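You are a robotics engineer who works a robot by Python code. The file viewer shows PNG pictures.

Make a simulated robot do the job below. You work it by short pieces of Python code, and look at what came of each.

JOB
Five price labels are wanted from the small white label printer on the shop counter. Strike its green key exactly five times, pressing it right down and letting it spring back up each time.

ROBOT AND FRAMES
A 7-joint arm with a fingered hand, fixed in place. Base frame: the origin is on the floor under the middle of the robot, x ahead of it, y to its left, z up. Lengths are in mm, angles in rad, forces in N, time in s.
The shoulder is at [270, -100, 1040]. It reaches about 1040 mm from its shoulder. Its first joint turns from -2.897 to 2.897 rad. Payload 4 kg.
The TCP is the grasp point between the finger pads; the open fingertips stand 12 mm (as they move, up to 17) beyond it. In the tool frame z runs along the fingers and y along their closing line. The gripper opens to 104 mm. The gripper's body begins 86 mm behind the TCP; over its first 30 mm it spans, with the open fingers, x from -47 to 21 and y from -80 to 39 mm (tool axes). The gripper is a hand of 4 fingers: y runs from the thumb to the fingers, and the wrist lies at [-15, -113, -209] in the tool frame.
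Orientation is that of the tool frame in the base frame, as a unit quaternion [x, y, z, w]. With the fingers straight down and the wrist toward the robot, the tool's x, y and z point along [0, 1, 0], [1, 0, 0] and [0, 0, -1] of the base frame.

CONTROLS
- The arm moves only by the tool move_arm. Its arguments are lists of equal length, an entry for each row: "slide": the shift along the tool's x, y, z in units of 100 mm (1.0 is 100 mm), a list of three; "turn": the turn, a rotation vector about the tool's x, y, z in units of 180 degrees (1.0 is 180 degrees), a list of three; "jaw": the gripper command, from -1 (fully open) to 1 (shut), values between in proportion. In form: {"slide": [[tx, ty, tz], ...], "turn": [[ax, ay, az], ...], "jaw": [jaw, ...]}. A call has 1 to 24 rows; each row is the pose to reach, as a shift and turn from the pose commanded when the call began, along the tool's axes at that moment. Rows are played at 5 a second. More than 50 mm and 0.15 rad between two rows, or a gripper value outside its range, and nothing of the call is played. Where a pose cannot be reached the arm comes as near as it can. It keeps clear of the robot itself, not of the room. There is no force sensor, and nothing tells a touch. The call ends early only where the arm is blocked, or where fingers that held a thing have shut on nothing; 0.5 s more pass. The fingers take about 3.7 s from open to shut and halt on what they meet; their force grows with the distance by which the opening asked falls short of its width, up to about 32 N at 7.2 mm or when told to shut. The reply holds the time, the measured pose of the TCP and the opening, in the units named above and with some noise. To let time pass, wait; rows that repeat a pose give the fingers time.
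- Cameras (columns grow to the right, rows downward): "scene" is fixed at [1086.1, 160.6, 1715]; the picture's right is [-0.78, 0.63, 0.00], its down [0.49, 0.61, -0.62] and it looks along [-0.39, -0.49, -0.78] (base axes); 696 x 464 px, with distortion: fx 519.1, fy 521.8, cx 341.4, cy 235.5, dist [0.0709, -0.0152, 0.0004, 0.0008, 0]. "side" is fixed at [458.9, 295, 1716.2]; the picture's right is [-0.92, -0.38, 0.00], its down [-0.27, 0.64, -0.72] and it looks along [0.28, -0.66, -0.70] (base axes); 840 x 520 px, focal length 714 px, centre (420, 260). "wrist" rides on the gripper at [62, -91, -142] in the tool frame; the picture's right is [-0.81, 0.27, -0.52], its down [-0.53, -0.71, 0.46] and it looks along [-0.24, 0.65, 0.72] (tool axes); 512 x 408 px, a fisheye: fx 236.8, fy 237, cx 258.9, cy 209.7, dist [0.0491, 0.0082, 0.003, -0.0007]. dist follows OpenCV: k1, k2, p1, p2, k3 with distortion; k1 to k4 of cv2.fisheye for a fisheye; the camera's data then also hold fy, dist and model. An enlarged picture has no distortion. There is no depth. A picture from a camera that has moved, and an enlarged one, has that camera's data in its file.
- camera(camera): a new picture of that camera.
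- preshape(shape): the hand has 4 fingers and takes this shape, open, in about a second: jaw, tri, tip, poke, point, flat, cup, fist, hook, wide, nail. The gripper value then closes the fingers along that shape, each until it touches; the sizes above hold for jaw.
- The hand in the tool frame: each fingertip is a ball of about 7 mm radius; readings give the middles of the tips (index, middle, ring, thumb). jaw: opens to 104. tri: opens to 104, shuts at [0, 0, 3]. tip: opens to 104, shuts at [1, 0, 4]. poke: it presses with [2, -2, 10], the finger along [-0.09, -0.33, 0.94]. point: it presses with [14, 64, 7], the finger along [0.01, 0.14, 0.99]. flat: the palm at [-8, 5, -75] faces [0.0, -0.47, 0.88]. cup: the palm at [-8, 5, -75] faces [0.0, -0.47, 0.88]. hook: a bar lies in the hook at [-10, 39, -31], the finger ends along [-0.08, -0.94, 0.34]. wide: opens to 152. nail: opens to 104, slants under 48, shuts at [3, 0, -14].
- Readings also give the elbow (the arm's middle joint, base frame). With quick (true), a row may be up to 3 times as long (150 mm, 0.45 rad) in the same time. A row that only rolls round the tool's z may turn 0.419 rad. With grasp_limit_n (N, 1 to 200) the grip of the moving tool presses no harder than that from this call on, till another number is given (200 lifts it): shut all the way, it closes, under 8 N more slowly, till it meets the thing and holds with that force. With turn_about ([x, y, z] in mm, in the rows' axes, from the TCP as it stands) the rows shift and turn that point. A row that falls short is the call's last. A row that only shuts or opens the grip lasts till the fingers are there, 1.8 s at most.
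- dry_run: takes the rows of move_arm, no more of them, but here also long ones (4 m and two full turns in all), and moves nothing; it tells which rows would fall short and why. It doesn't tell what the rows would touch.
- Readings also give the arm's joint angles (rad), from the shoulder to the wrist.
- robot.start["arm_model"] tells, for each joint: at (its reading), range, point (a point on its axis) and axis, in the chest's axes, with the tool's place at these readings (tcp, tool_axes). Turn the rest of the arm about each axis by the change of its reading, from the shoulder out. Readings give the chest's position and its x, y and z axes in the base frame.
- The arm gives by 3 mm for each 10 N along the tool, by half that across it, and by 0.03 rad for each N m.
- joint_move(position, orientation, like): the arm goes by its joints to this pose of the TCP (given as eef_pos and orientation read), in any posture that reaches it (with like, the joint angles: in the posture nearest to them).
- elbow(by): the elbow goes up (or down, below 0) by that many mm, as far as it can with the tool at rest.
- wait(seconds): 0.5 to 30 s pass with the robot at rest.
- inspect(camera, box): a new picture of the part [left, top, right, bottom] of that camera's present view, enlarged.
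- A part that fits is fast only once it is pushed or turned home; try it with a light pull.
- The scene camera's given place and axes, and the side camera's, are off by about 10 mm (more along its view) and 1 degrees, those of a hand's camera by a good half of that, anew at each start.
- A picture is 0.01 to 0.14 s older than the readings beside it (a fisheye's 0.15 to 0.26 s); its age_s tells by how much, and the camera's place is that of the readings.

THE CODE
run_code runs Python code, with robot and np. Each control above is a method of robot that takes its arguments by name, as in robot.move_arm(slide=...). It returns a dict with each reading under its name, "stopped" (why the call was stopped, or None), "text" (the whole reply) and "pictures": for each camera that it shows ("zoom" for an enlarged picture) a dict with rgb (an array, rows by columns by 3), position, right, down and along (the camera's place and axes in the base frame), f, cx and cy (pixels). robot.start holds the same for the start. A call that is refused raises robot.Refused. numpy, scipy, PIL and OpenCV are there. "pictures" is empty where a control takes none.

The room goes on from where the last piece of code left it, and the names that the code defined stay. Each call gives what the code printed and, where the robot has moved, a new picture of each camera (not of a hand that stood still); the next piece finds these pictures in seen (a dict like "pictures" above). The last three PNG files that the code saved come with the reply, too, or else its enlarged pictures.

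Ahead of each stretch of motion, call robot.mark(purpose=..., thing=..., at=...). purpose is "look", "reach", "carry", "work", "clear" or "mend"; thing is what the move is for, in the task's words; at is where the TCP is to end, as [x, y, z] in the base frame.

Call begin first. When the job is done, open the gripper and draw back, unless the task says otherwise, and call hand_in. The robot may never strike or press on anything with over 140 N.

Request:
begin()

```text
The code runs in /workdir/runs/start0.
clock: 0.0
eef_pos: [322.4, -386.5, 1130.0]
orientation: [0.707, 0.707, 0.0, -0.002]
gripper_width: 103.4
shape: jaw
fingertips: [[6.6, 57.6, 3.2], [-10.9, 58.9, 3.5], [-28.2, 59.7, 0.2], [0.2, -58.8, 2.1]]
joint angles: [0.208, -0.709, -1.005, 2.227, 0.007, 1.059, -1.171]
elbow: [9.6, -78.4, 1377.4]
chest position: [270.7, -1.6, 1039.5]
chest axes: [[1.0, -0.0002, -0.001], [0.0002, 1.0, 0.0012], [0.001, -0.0012, 1.0]]
at 0 s; pictures: scene, wrist, side
```

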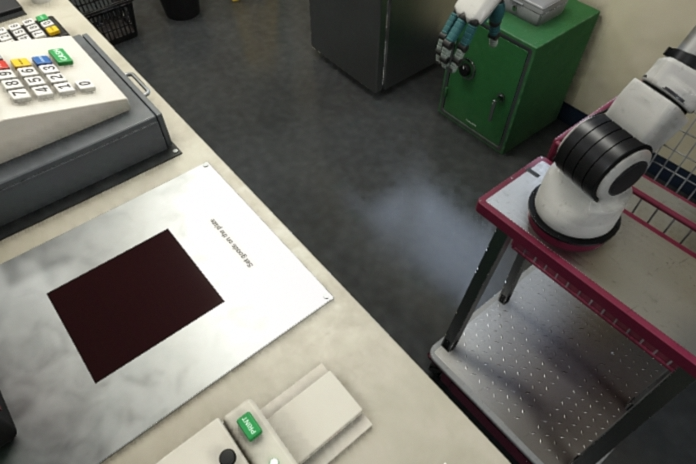

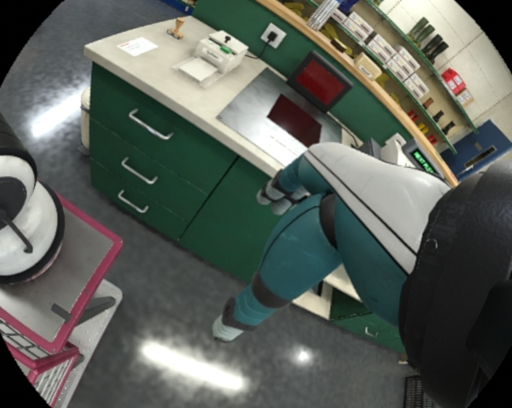

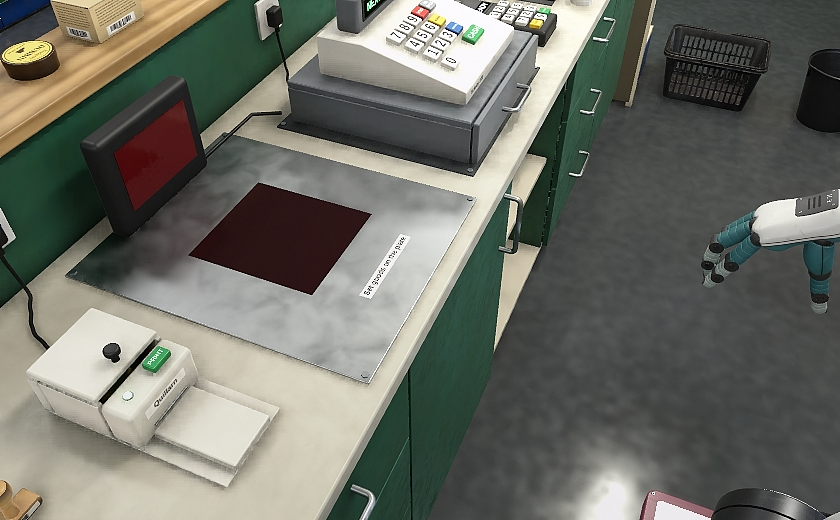

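```python
from PIL import Image
print(robot.start.keys())
print(robot.start["arm_model"])
for k,p in robot.start["pictures"].items():
    print(k,{a:b for a,b in p.items() if a!='rgb'})
z1=robot.inspect(camera="side",box=[90,310,230,420])["pictures"]["zoom"]
z2=robot.inspect(camera="scene",box=[195,385,310,464])["pictures"]["zoom"]
z3=robot.inspect(camera="wrist",box=[170,15,260,95])["pictures"]["zoom"]
for i,z in enumerate([z1,z2,z3]):
    print({a:b for a,b in z.items() if a!='rgb'}, z['rgb'].shape)
    Image.fromarray(z['rgb']).save(f"z{i}.png")
```

```text
dict_keys(['stopped', 'text', 'clock', 'eef_pos', 'orientation', 'gripper_width', 'shape', 'fingertips', 'joint angles', 'elbow', 'chest position', 'chest axes', 'pictures', 'arm_model'])
{'at': [0.20735, -0.70825, -1.00514, 2.22669, 0.00611, 1.05854, -1.17042], 'range': [[-2.86234, 2.86234], [-1.46608, 2.05949], [-2.56563, 2.56563], [0.03491, 2.56563], [-2.86234, 2.86234], [-2.00713, 2.00713], [-3.00197, 3.00197]], 'point': [[-0.9, -98.9, -142.9], [-1.0, -98.8, 1.1], [-82.1, -81.6, 97.6], [-262.3, -78.0, 336.8], [-208.9, -192.6, 347.1], [-64.1, -397.9, 299.7], [-21.9, -398.0, 243.9]], 'axis': [[0.001, -0.0012, -1.0], [0.2059, 0.9786, -0.001], [-0.6373, 0.1348, 0.7587], [0.7372, 0.3932, 0.5494], [0.5664, -0.8031, -0.1853], [0.735, 0.3904, 0.5544], [0.6026, -0.0011, -0.798]], 'slides': [False, False, False, False, False, False, False], 'tcp': [49.6, -383.2, 90.6], 'tool_axes': [[0.0002, 1.0, -0.0013], [1.0, -0.0002, 0.001], [0.001, -0.0013, -1.0]]}
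scene {'position': array([1086.1,  160.6, 1715. ]), 'right': array([-0.7774,  0.629 ,  0.    ]), 'down': array([ 0.4915,  0.6074, -0.6241]), 'along': array([-0.3926, -0.4852, -0.7813]), 'f': 519.1, 'cx': 341.4, 'cy': 235.5, 'fy': 521.8, 'dist': array([ 0.0709, -0.0152,  0.0004,  0.0008,  0.    ]), 'model': 'radial', 'age_s': 0.07}
wrist {'position': array([ 231.1, -324.1, 1269. ]), 'right': array([ 0.275 , -0.8109,  0.5165]), 'down': array([-0.714 , -0.532 , -0.4552]), 'along': array([ 0.6439, -0.2435, -0.7253]), 'f': 236.8, 'cx': 258.9, 'cy': 209.7, 'fy': 237.0, 'dist': array([ 0.0491,  0.0082,  0.003 , -0.0007]), 'model': 'fisheye', 'age_s': 0.167}
side {'position': array([ 458.9,  295. , 1716.2]), 'right': array([-0.9236, -0.3834,  0.    ]), 'down': array([-0.2669,  0.6431, -0.7177]), 'along': array([ 0.2752, -0.6629, -0.6963]), 'f': 714.3, 'cx': 420.0, 'cy': 260.0, 'age_s': 0.061}
{'position': array([ 458.9,  295. , 1716.2]), 'right': array([-0.9236, -0.3834,  0.    ]), 'down': array([-0.2669,  0.6431, -0.7177]), 'along': array([ 0.2752, -0.6629, -0.6963]), 'f': 3376.9, 'cx': 1649.1, 'cy': -236.4, 'age_s': 0.061} (520, 840, 3)
{'position': array([1086.1,  160.6, 1715. ]), 'right': array([-0.7774,  0.629 ,  0.    ]), 'down': array([ 0.4915,  0.6074, -0.6241]), 'along': array([-0.3926, -0.4852, -0.7813]), 'f': 3088.9, 'cx': 871.6, 'cy': -875.4, 'age_s': 0.07} (460, 696, 3)
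{'position': array([ 231.1, -324.1, 1269. ]), 'right': array([ 0.275 , -0.8109,  0.5165]), 'down': array([-0.714 , -0.532 , -0.4552]), 'along': array([ 0.6439, -0.2435, -0.7253]), 'f': 928.2, 'cx': 480.2, 'cy': 993.2, 'age_s': 0.167} (512, 512, 3)
at 0 s; pictures: z0.png, z1.png, z2.png
```

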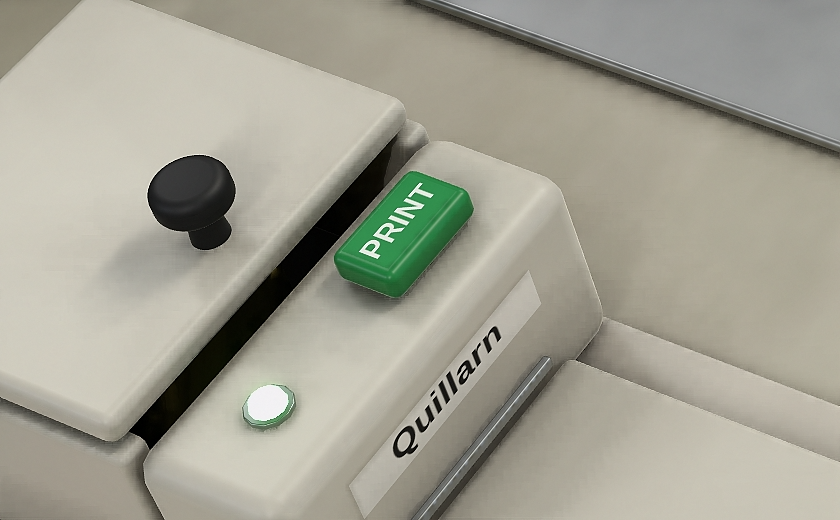

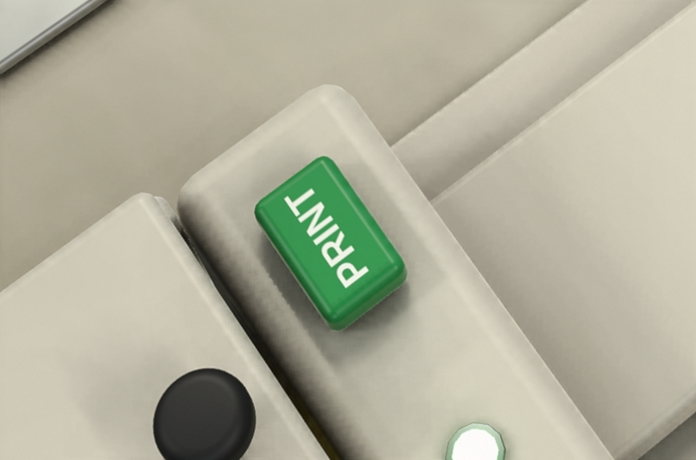

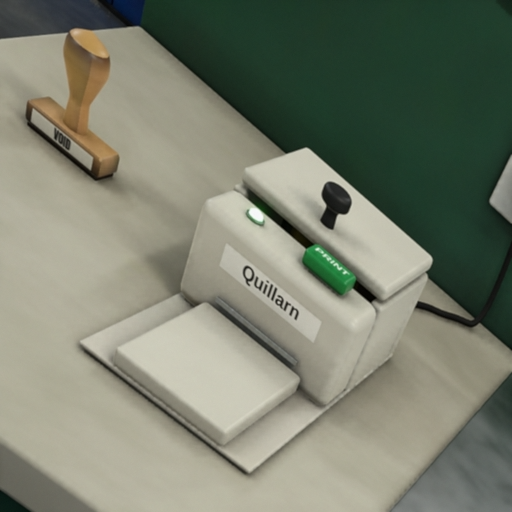

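```python
import cv2
from scipy.spatial.transform import Rotation as Rot
from scipy.optimize import least_squares
def norm_pt(c,uv):
    u,v=uv
    fy=c.get('fy',c['f'])
    K=np.array([[c['f'],0,c['cx']],[0,fy,c['cy']],[0,0,1.]])
    m=c.get('model')
    p=np.array([[[u,v]]],float)
    if m=='fisheye': return cv2.fisheye.undistortPoints(p,K,np.array(c['dist']))[0,0]
    if m=='radial': return cv2.undistortPoints(p,K,np.array(c['dist']))[0,0]
    return np.array([(u-c['cx'])/c['f'],(v-c['cy'])/fy])
def ray(c,uv):
    x,y=norm_pt(c,uv)
    d=np.array(c['right'])*x+np.array(c['down'])*y+np.array(c['along'])
    return np.array(c['position'],float),d/np.linalg.norm(d)
def tri(rs):
    A=np.zeros((3,3));b=np.zeros(3)
    for o,d in rs:
        M=np.eye(3)-np.outer(d,d);A+=M;b+=M@o
    p=np.linalg.solve(A,b)
    return p,[round(float(np.linalg.norm(np.cross(p-o,d))),1) for o,d in rs]
np.set_printoptions(precision=3,suppress=True)
pts={'key':[(398,222),(328,238),(333,263)],'lamp':[(268,402),(476,447),(256,214)],'knob':[(191,181),(203,411),(337,193)]}
for k,v in pts.items():
    rs=[ray(c,uv) for c,uv in zip([z1,z2,z3],v)]
    print(k,tri(rs),tri(rs[:2]),tri(rs[1:]),tri(rs[::2]))
zs={}
zs['side_hand']=robot.inspect(camera="side",box=[680,180,840,330])["pictures"]["zoom"]
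zs['scene_hand']=robot.inspect(camera="scene",box=[410,0,530,90])["pictures"]["zoom"]
zs['wrist_hand']=robot.inspect(camera="wrist",box=[180,140,380,350])["pictures"]["zoom"]
for k,z in zs.items(): Image.fromarray(z['rgb']).save(k+".png")
```

```text
key (array([1021.859, -120.046,  959.471]), [7.2, 5.7, 4.6]) (array([1025.808, -128.46 ,  941.976]), [0.5, 0.5]) (array([1026.499, -118.721,  962.677]), [2.5, 2.5]) (array([1011.398, -118.099,  965.093]), [2.9, 2.9])
lamp (array([1020.756,  -59.437,  951.561]), [6.6, 5.8, 4.6]) (array([1024.708,  -66.501,  934.868]), [0.4, 0.4]) (array([1025.007,  -58.152,  954.538]), [3.1, 3.1]) (array([1010.72 ,  -57.966,  957.128]), [2.3, 2.3])
knob (array([1066.244,  -95.304,  983.153]), [7.1, 6.7, 5.4]) (array([1071.958, -104.626,  965.417]), [0.0, 0.0]) (array([1070.948,  -93.291,  986.024]), [4.1, 4.1]) (array([1053.726,  -93.21 ,  989.159]), [1.2, 1.2])
at 0 s; pictures: side_hand.png, scene_hand.png, wrist_hand.png
```

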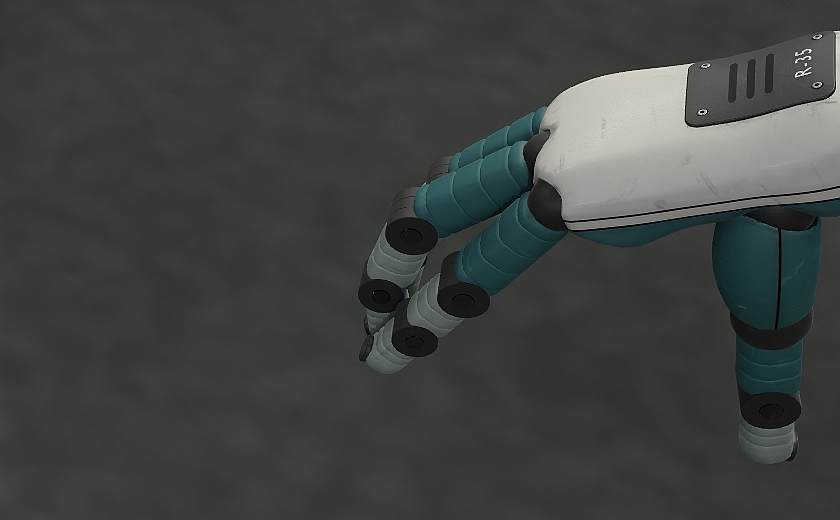

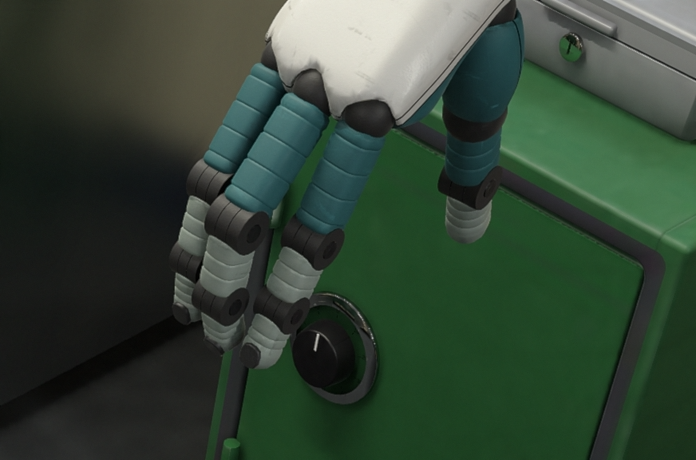

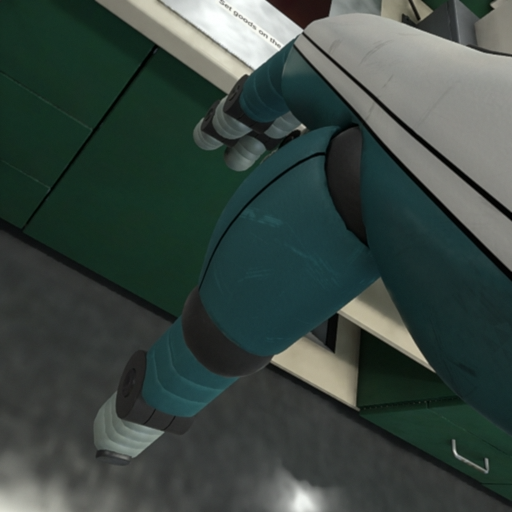

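```python
robot.mark(purpose="reach",thing="green key of the label printer",at=[1020,-122,1030])
r=robot.preshape(shape="poke")
print(r['text'])
r0=r
zs['side_hand1']=robot.inspect(camera="side",box=[680,190,840,340])["pictures"]["zoom"]
zs['scene_hand1']=robot.inspect(camera="scene",box=[410,0,530,90])["pictures"]["zoom"]
zs['wrist_hand1']=robot.inspect(camera="wrist",box=[180,140,380,350])["pictures"]["zoom"]
for k in ['side_hand1','scene_hand1','wrist_hand1']: Image.fromarray(zs[k]['rgb']).save(k+".png")
```

```text
clock: 1.6
eef_pos: [322.9, -386.5, 1130.0]
orientation: [0.707, 0.707, 0.0, -0.002]
gripper_width: 0.1
shape: poke
fingertips: [[0.7, 6.9, 4.8], [-9.2, -4.4, -44.9], [-25.0, -6.7, -52.7], [11.7, 0.1, -37.2]]
joint angles: [0.206, -0.707, -1.005, 2.225, 0.007, 1.059, -1.169]
elbow: [9.6, -78.4, 1377.4]
chest position: [270.7, -1.5, 1039.4]
chest axes: [[1.0, 0.0, -0.001], [0.0, 1.0, 0.0012], [0.001, -0.0012, 1.0]]
at 2 s; pictures: scene, wrist, side, side_hand1.png, scene_hand1.png, wrist_hand1.png
```

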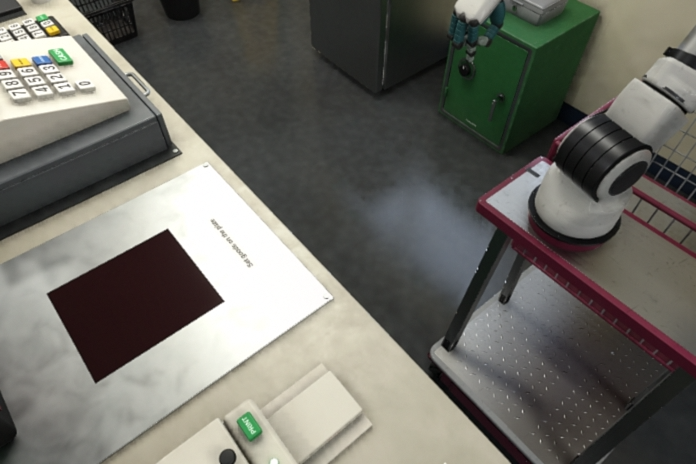

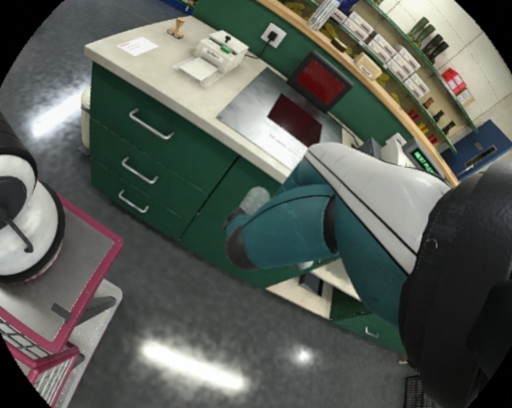

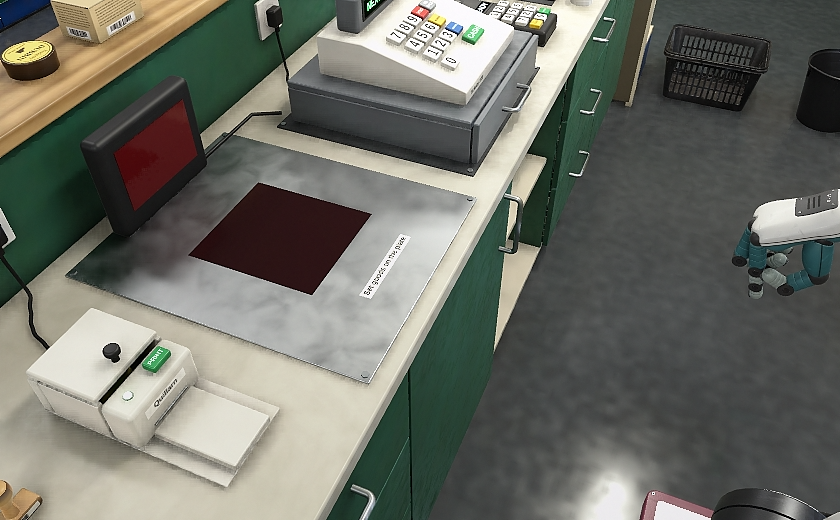

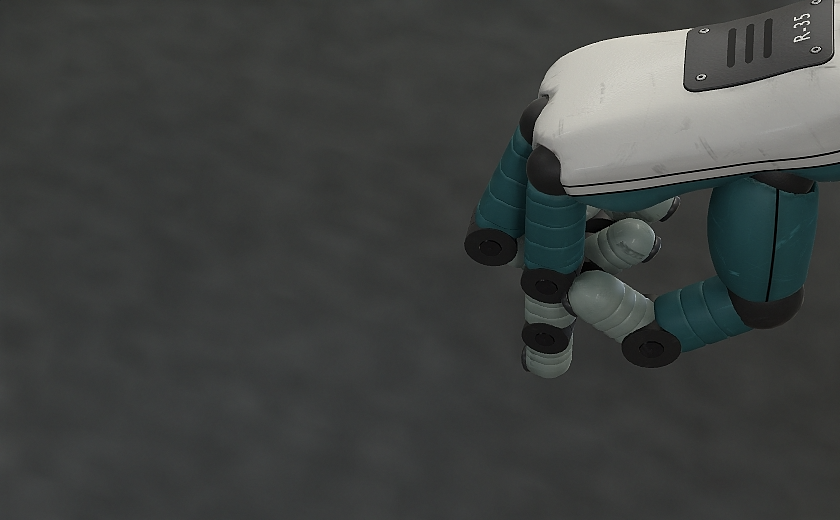

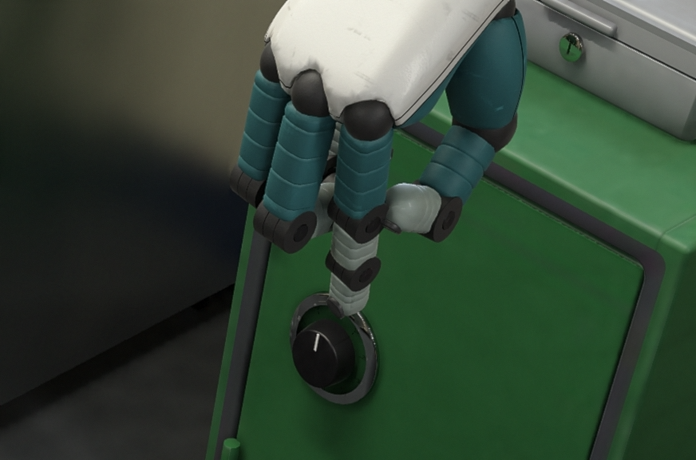

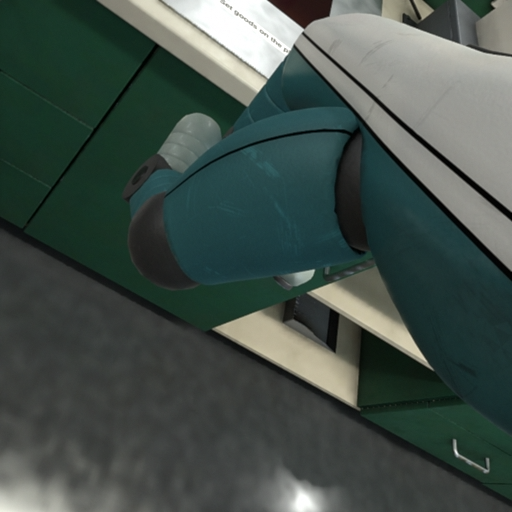

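```python
R0=np.array([[0,1,0],[1,0,0],[0,0,-1.]]).T
cmd=np.array([322.6,-386.5,1130.0])
def rows_to(points):
    return dict(slide=[(R0.T@(np.array(p)-cmd)/100).tolist() for p in points],turn=[[0,0,0]]*len(points),jaw=[-1]*len(points))
goal=np.array([1015,-122,1030.])
v=np.array([.2,.45,.7,.9]+[1]*13+[.9,.7,.5,.3,.12]); s=np.cumsum(v)/v.sum()
path=[cmd+(goal-cmd)*np.array([t,t,t**2.5]) for t in s]
print(np.linalg.norm(np.diff([cmd]+path,axis=0),axis=1))
print(robot.dry_run(**rows_to(path))['text'])
```

```text
[ 8.342 18.77  29.198 37.542 41.72  41.733 41.756 41.791 41.841 41.907
 41.993 42.101 42.233 42.391 42.578 42.796 43.047 38.985 30.498 21.887
 13.176  5.28 ]
every row is in reach
fingertips at the last pose, as now bent (base frame): [[1019.0, -119.0, 1024.0], [1009.0, -129.0, 1074.0], [1006.0, -145.0, 1082.0], [1013.0, -109.0, 1066.0]]
at 2 s; pictures: scene, wrist, side
```

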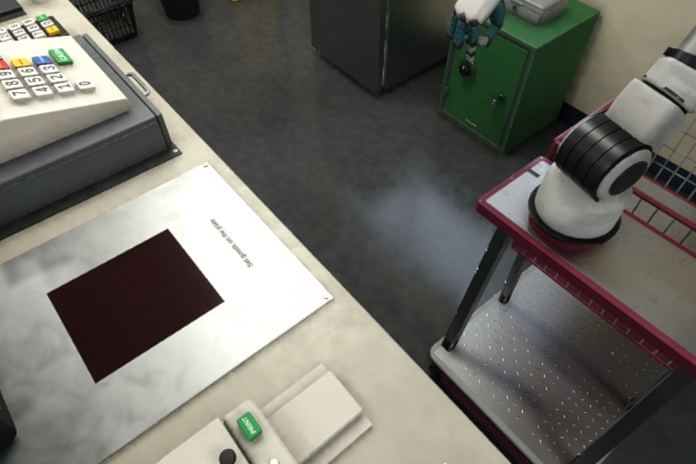

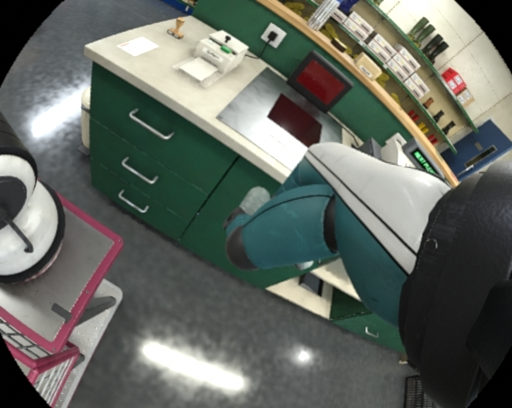

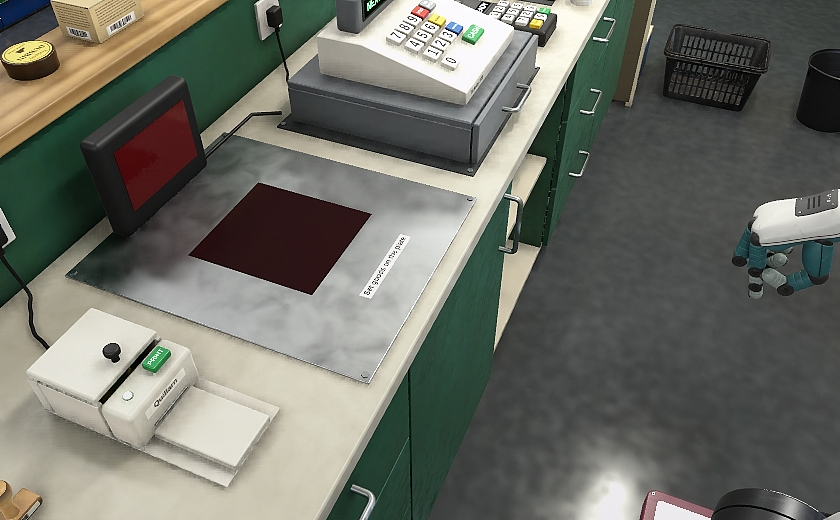

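```python
robot.mark(purpose="reach",thing="green key of the label printer",at=goal.tolist())
r1=robot.move_arm(**rows_to(path)); cmd=goal.copy()
print(r1['text'])
zs['side2']=robot.inspect(camera="side",box=[70,280,230,420])["pictures"]["zoom"]
zs['scene2']=robot.inspect(camera="scene",box=[195,385,310,464])["pictures"]["zoom"]
zs['wrist2']=robot.inspect(camera="wrist",box=[200,200,360,360])["pictures"]["zoom"]
for k in ['side2','scene2','wrist2']: Image.fromarray(zs[k]['rgb']).save(k+".png")
```

```text
clock: 7.0
eef_pos: [1012.5, -120.9, 1028.0]
orientation: [0.707, 0.707, 0.0, -0.002]
gripper_width: 0.1
shape: poke
fingertips: [[2.2, 1.6, 3.9], [-8.3, -3.6, -47.2], [-24.2, -8.5, -55.4], [6.1, -3.0, -41.3]]
joint angles: [-0.218, 0.634, -0.431, 1.422, 0.576, 0.534, -0.464]
elbow: [547.6, -54.7, 1362.1]
joints allow a turn about the tool's z of: [1.92, -1.571]
chest position: [271.7, -1.2, 1040.4]
chest axes: [[1.0, 0.0, -0.0019], [0.0, 1.0, 0.0007], [0.0019, -0.0007, 1.0]]
at 7 s; pictures: scene, wrist, side, side2.png, scene2.png, wrist2.png
```

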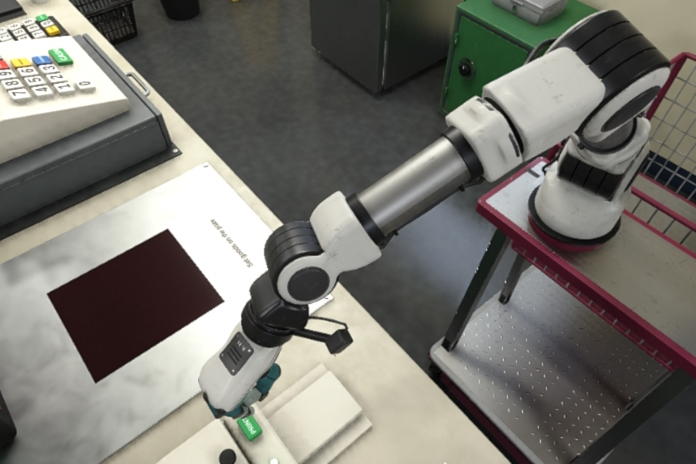

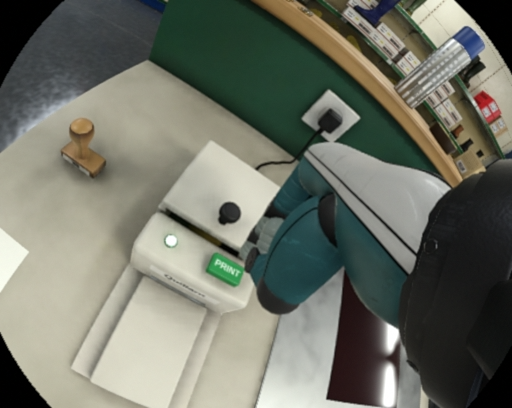

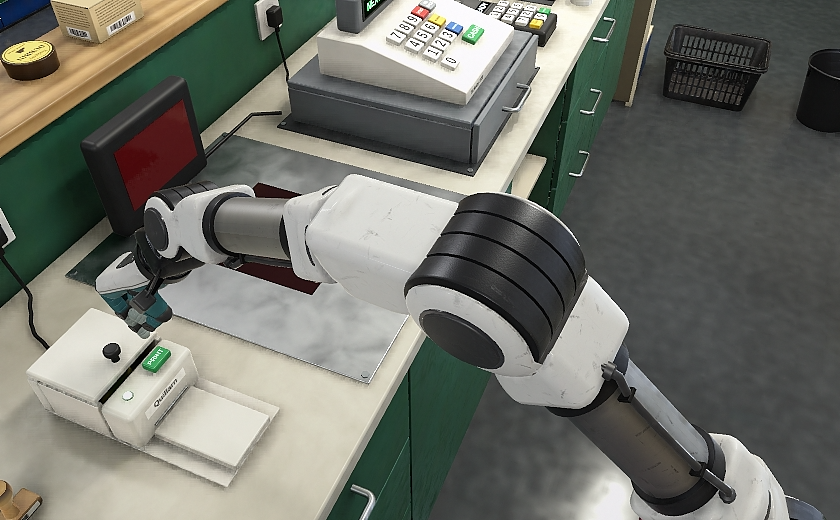

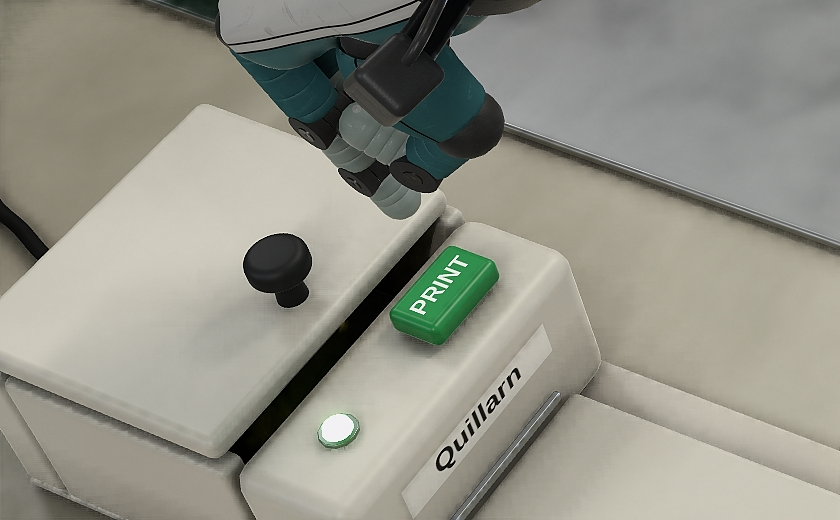

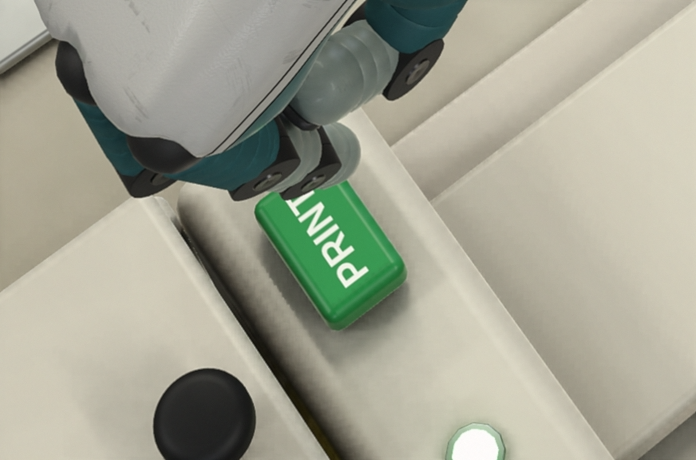

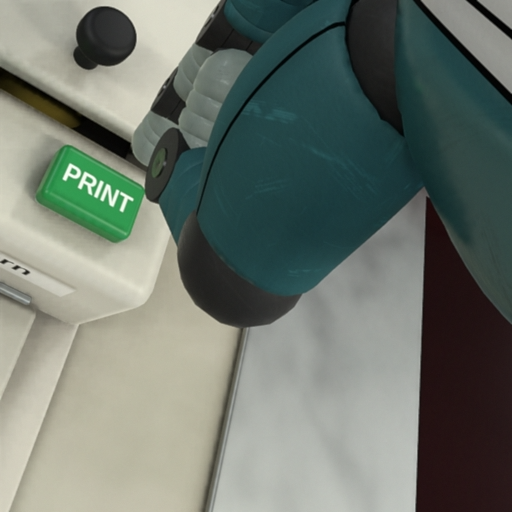

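```python
a=robot.inspect(camera="side",box=[90,305,230,392]); zs['side3']=a["pictures"]["zoom"]; print(a['text'])
a=robot.inspect(camera="wrist",box=[150,190,280,320]); zs['wrist3']=a["pictures"]["zoom"]; print(a['text'])
a=robot.inspect(camera="wrist",box=[195,220,275,300]); zs['wrist3b']=a["pictures"]["zoom"]; print(a['text'])
for k in ['side3','wrist3','wrist3b']:
    Image.fromarray(zs[k]['rgb']).save(k+".png"); print({a:b for a,b in zs[k].items() if a!='rgb'})
```

```text
5.98 times; it has an f, cx and cy of its own
3.49 times; it has an f, cx and cy of its own
5.96 times; it has an f, cx and cy of its own
{'position': array([ 458.9,  295. , 1716.2]), 'right': array([-0.924, -0.383,  0.   ]), 'down': array([-0.267,  0.643, -0.718]), 'along': array([ 0.275, -0.663, -0.696]), 'f': 4269.6, 'cx': 1974.0, 'cy': -269.0, 'age_s': 0.095}
{'position': array([ 923.2,  -58.5, 1169.4]), 'right': array([ 0.276, -0.812,  0.514]), 'down': array([-0.715, -0.531, -0.455]), 'along': array([ 0.643, -0.242, -0.727]), 'f': 827.0, 'cx': 432.9, 'cy': 73.3, 'age_s': 0.168}
{'position': array([ 923.2,  -58.5, 1169.4]), 'right': array([ 0.276, -0.812,  0.514]), 'down': array([-0.715, -0.531, -0.455]), 'along': array([ 0.643, -0.242, -0.727]), 'f': 1410.8, 'cx': 408.5, 'cy': -61.3, 'age_s': 0.168}
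at 7 s; pictures: side3.png, wrist3.png, wrist3b.png
```

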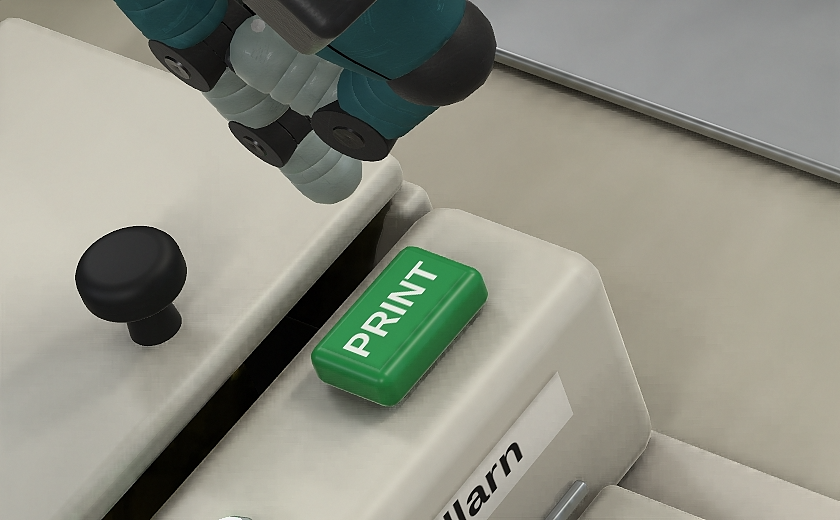

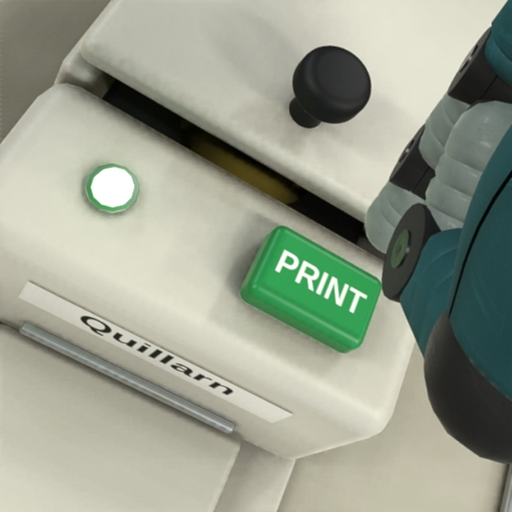

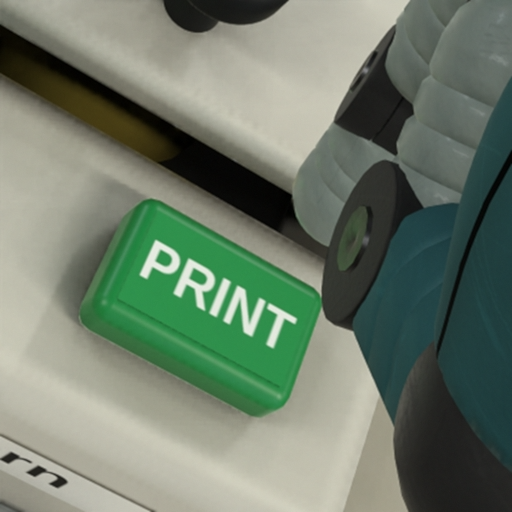

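```python
def tipw(r,i):
    return np.array(r['eef_pos'])+Rot.from_quat(r['orientation']).apply(r['fingertips'][i])
S=robot.start
obs=[ # name, camera id, pic, uv, sigma px
('key','side',zs['side3'],(391,308),2),('key','scene',z2,(327,237),2),('key','wrist',z3,(333,263),2),('key','wrist',zs['wrist3b'],(220,297),2),
('lamp','side',z1,(268,402),2),('lamp','scene',z2,(476,447),2),('lamp','wrist',z3,(256,214),2),('lamp','wrist',zs['wrist3'],(111,186),2),
('knob','side',zs['side3'],(131,257),3),('knob','scene',z2,(203,420),4),('knob','wrist',z3,(338,191),2),('knob','wrist',zs['wrist3'],(337,77),3),
('Pb','side',zs['side3'],(366,356),2),('Pb','scene',z2,(367,270),2),('Pb','wrist',zs['wrist3b'],(143,276),2),
('Tb','side',zs['side3'],(436,278),2),('Tb','scene',z2,(312,190),2),('Tb','wrist',zs['wrist3b'],(270,347),2),
('tip1','side',zs['side3'],(331,173),3),('tip1','scene',zs['scene2'],(332,151),4),('tip1','wrist',zs['wrist3b'],(347,200),8),
('thIP','side',zs['side3'],(346,137),3),('thIP','scene',zs['scene2'],(418,70),3),('thIP','wrist',zs['wrist3b'],(351,237),4),
('DIP','side',zs['side3'],(254,147),3),('DIP','scene',zs['scene2'],(312,182),3),('DIP','wrist',zs['wrist3b'],(361,79),5),
('PIP','side',zs['side3'],(176,67),3),('PIP','scene',zs['scene2'],(268,181),3),('PIP','wrist',zs['wrist3'],(466,67),4),
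('idx0','side',zs['side_hand'],(386,353),6),('idx0','scene',zs['scene_hand'],(260,351),6),('idx0','wrist',zs['wrist_hand'],(209,134),4),
('th0','side',zs['side_hand'],(767,440),6),('th0','scene',zs['scene_hand'],(467,222),6),('th0','wrist',zs['wrist_hand'],(120,436),6),
('scr1','side',S['pictures']['side'],(365,374.5),1),('scr1','scene',S['pictures']['scene'],(326,297.5),1),
('scr2','side',S['pictures']['side'],(470,199),1),('scr2','scene',S['pictures']['scene'],(205.5,166),1),
]
known={'tip1':(tipw(r1,0),0.5),'idx0':(tipw(S,0),2),'th0':(tipw(S,3),2)}
def BA(obs,known,verbose=True):
    names=sorted({o[0] for o in obs}); cams=['side','scene','wrist']
    P0=[tri([ray(o[2],o[3]) for o in obs if o[0]==n])[0] if n not in known else known[n][0] for n in names]
    npx=[norm_pt(o[2],o[3]) for o in obs]
    def res(x):
        C=x[:18].reshape(3,6);P=x[18:].reshape(-1,3);out=[]
        for o,q in zip(obs,npx):
            c=C[cams.index(o[1])];pic=o[2]
            M=np.array([pic['right'],pic['down'],pic['along']])
            pc=Rot.from_rotvec(c[3:]).apply(M@(P[names.index(o[0])]-pic['position'])-c[:3])
            out+=list((pc[:2]/pc[2]-q)*pic['f']/o[4])
        for i,k in enumerate([1,1,.6]):
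            out+=list(C[i,:3]/(np.array([7,7,12])*k))+list(C[i,3:]/(0.012*k))
        for n,(p,s) in known.items(): out+=list((P[names.index(n)]-p)/s)
        return np.array(out)
    so=least_squares(res,np.r_[np.zeros(18),np.ravel(P0)],x_scale='jac')
    cov=np.linalg.inv(so.jac.T@so.jac); sd=np.sqrt(np.diag(cov))[18:].reshape(-1,3)
    P=dict(zip(names,so.x[18:].reshape(-1,3)))
    if verbose:
        print(so.cost); print(so.x[:18].reshape(3,6))
        for n,s in zip(names,sd): print(n,P[n],s)
        for o,e in zip(obs,so.fun[:2*len(obs)].reshape(-1,2)):
            if np.abs(e).max()>1.3: print(o[0],o[1],e)
    return P,dict(zip(cams,so.x[:18].reshape(3,6)))
P,C=BA(obs,known)
```

```text
13.767691845874747
[[ 3.041 -5.116  2.195 -0.009  0.009  0.006]
 [ 4.243 -4.469 16.808  0.004  0.004 -0.005]
 [ 6.803 -0.55   0.941  0.002 -0.002  0.001]]
DIP [1022.752 -110.238 1037.184] [1.017 0.966 1.6  ]
PIP [1031.671 -107.086 1061.117] [1.037 0.98  1.556]
Pb [1018.631 -112.339  966.56 ] [0.952 0.938 1.654]
Tb [1018.418 -136.335  966.625] [0.959 0.997 1.682]
idx0 [ 379.689 -379.829 1126.367] [1.359 1.296 1.464]
key [1021.768 -125.162  966.761] [0.95  0.955 1.617]
knob [1065.868 -100.091  990.674] [1.196 1.009 1.765]
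lamp [1020.509  -64.919  958.585] [0.969 0.917 1.695]
scr1 [ 782.061 -261.402  885.556] [1.52  2.576 3.74 ]
scr2 [ 781.508 -698.824  887.878] [2.206 6.198 5.85 ]
th0 [ 261.603 -386.019 1127.995] [1.223 1.357 1.675]
thIP [ 993.079 -109.376 1054.637] [0.974 0.948 1.585]
tip1 [1014.243 -118.595 1024.067] [0.483 0.482 0.492]
knob side [-1.586  1.114]
knob scene [ 0.11  -1.511]
at 7 s; pictures: none, as the robot has not moved
```

```python
up=np.array([1022.3,-128.4,991.6])
robot.mark(purpose="reach",thing="green key of the label printer",at=up.tolist())
path=[cmd+(up-cmd)*np.array([a,a,b]) for a,b in [(.3,.2),(.7,.55),(.95,.85),(1,1)]]
r2=robot.move_arm(**rows_to(path)); cmd=up.copy()
print(r2['text'])
def shots(tag):
    for cam,box in [('side',[90,320,230,407]),('scene',[195,385,310,464]),('wrist',[190,190,320,320])]:
        z=robot.inspect(camera=cam,box=box)["pictures"]["zoom"]; zs[cam+tag]=z
        Image.fromarray(z['rgb']).save(cam+tag+".png")
shots('_up0'); print(tipw(r2,0))
```

```text
clock: 8.3
eef_pos: [1020.3, -127.2, 989.4]
orientation: [0.707, 0.707, 0.0, -0.002]
gripper_width: 0.1
shape: poke
fingertips: [[2.2, 1.6, 3.9], [-8.3, -3.6, -47.2], [-24.2, -8.5, -55.4], [6.1, -3.0, -41.3]]
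joint angles: [-0.173, 0.679, -0.377, 1.436, 0.607, 0.469, -0.511]
elbow: [562.2, -65.5, 1348.0]
joints allow a turn about the tool's z of: [1.92, -1.571]
chest position: [271.7, -1.3, 1040.4]
chest axes: [[1.0, 0.0, -0.0019], [0.0, 1.0, 0.0008], [0.0019, -0.0008, 1.0]]
[1021.889 -124.989  985.502]
at 8 s; pictures: scene, wrist, side, side_up0.png, scene_up0.png, wrist_up0.png
```

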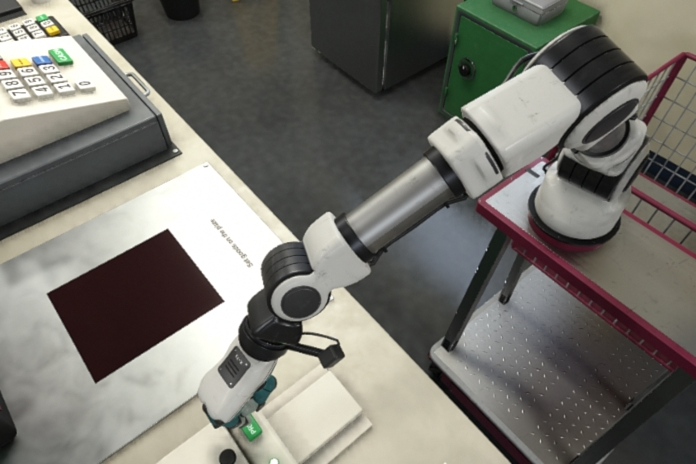

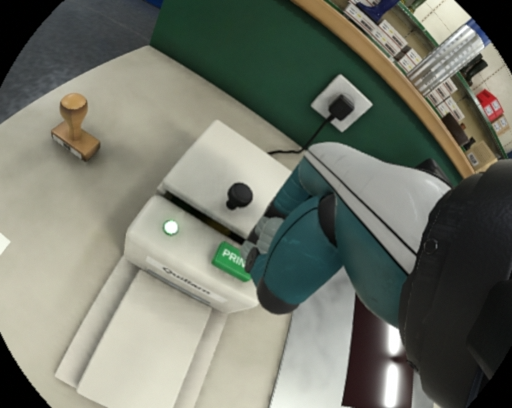

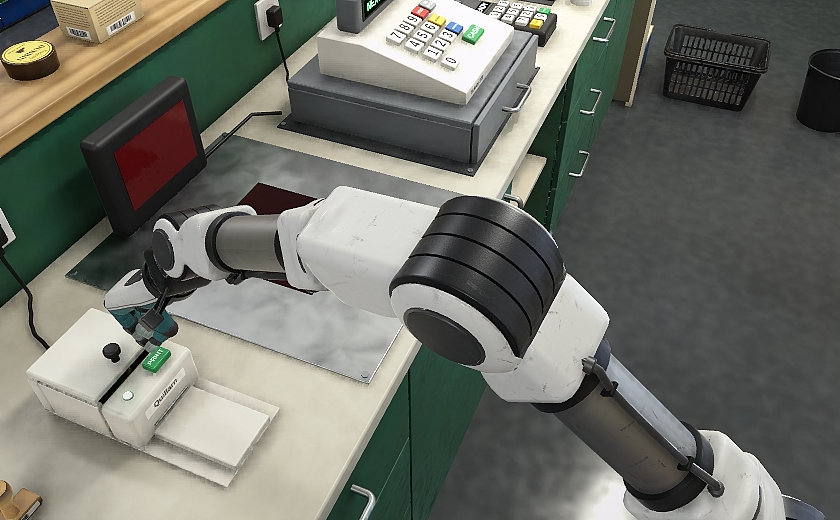

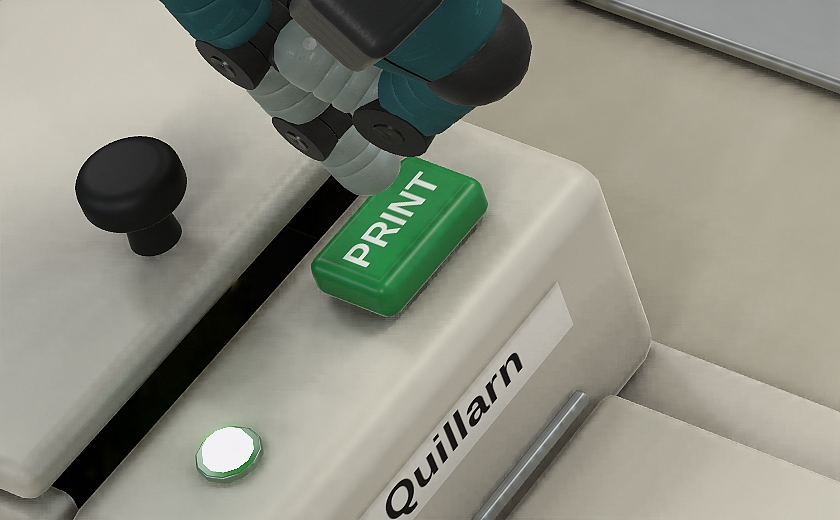

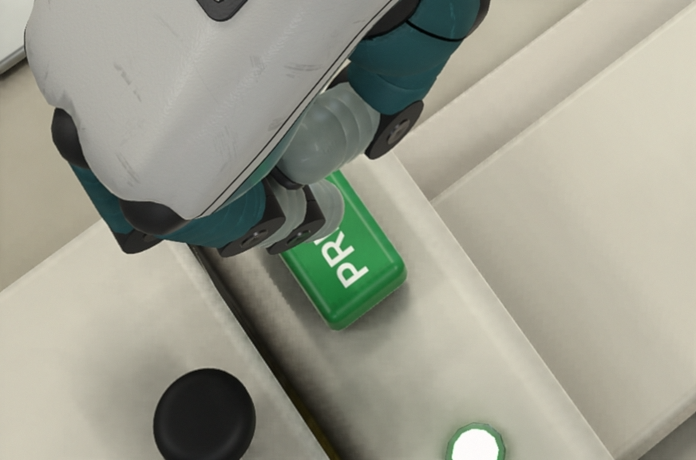

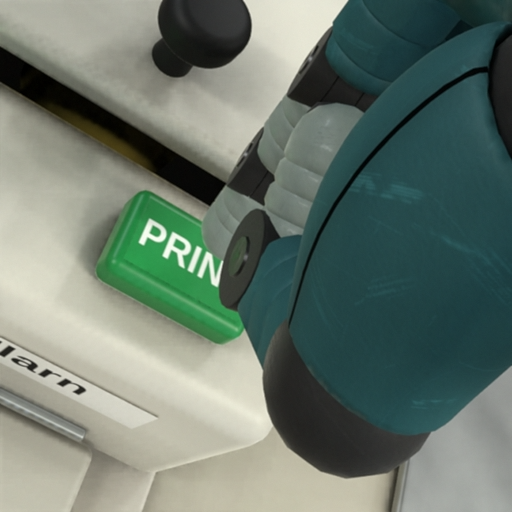

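```python
from PIL import ImageDraw
def proj(cam,pic,p):
    c=C[cam];M=np.array([pic['right'],pic['down'],pic['along']])
    pc=Rot.from_rotvec(c[3:]).apply(M@(np.array(p)-pic['position'])-c[:3])
    return pc[:2]/pc[2]*pic['f']+[pic['cx'],pic['cy']],pic['f']/pc[2]
t=tipw(r2,0)
for cam in ['side','scene','wrist']:
    z=zs[cam+'_up0'];im=Image.fromarray(z['rgb']);d=ImageDraw.Draw(im)
    (u,v),s=proj(cam,z,t);d.ellipse([u-7*s,v-7*s,u+7*s,v+7*s],outline='red')
    (a,b),s=proj(cam,z,[t[0],t[1],966.7]);d.line([u,v,a,b],fill='red');d.ellipse([a-3,b-3,a+3,b+3],fill='red')
    for n in ['Pb','key']:
        (a,b),s=proj(cam,z,P[n]);d.ellipse([a-2,b-2,a+2,b+2],fill='blue')
    for zz,col in [(966.7,'yellow'),(957,'cyan')]:
        q=[tuple(proj(cam,z,[P['key'][0]+i*11,P['key'][1]+j*18,zz])[0]) for i,j in [(-1,-1),(-1,1),(1,1),(1,-1),(-1,-1)]]
        d.line(q,fill=col)
    im.save(cam+'_ov.png')
```

```text
at 8 s; pictures: side_ov.png, scene_ov.png, wrist_ov.png
```

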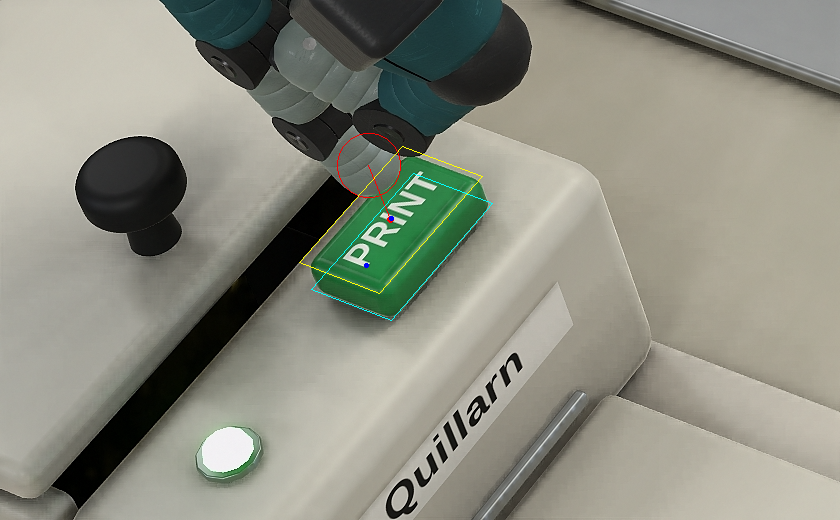

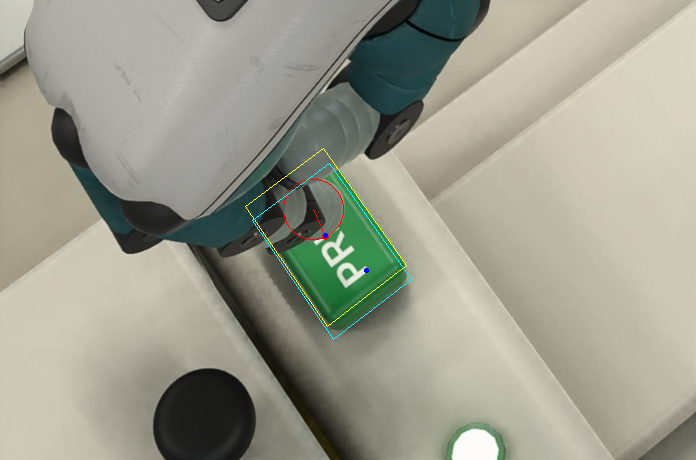

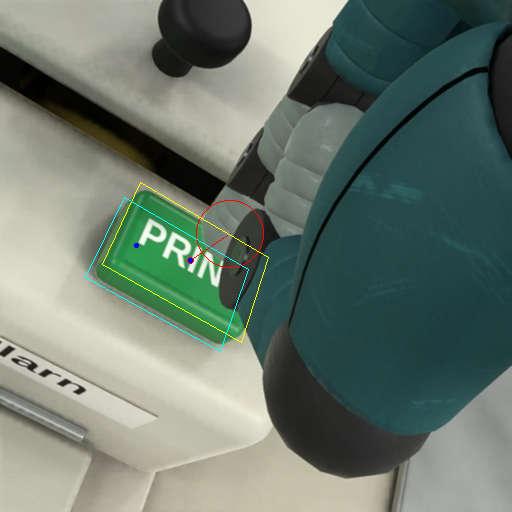

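```python
dn=up+[0,0,-21.5]
robot.mark(purpose="work",thing="green key of the label printer",at=dn.tolist())
path=[up+[0,0,-d] for d in (8,15,19.5,21.5)]
r3=robot.move_arm(**rows_to(path)); cmd=dn.copy()
print(r3['text']); print(tipw(r3,0))
shots('_dn1')
```

```text
clock: 9.6
eef_pos: [1021.8, -126.6, 972.6]
orientation: [0.707, 0.707, 0.002, 0.001]
gripper_width: 0.1
shape: poke
fingertips: [[2.3, -0.5, 3.9], [-8.3, -3.6, -47.2], [-24.2, -8.5, -55.4], [6.1, -3.0, -41.3]]
joint angles: [-0.171, 0.702, -0.374, 1.449, 0.653, 0.436, -0.552]
elbow: [570.9, -62.5, 1339.2]
joints allow a turn about the tool's z of: [1.92, -1.571]
chest position: [271.5, -1.3, 1040.5]
chest axes: [[1.0, 0.0, -0.0017], [0.0, 1.0, 0.0008], [0.0017, -0.0008, 1.0]]
[1021.317 -124.294  968.701]
at 10 s; pictures: scene, wrist, side, side_dn1.png, scene_dn1.png, wrist_dn1.png
```

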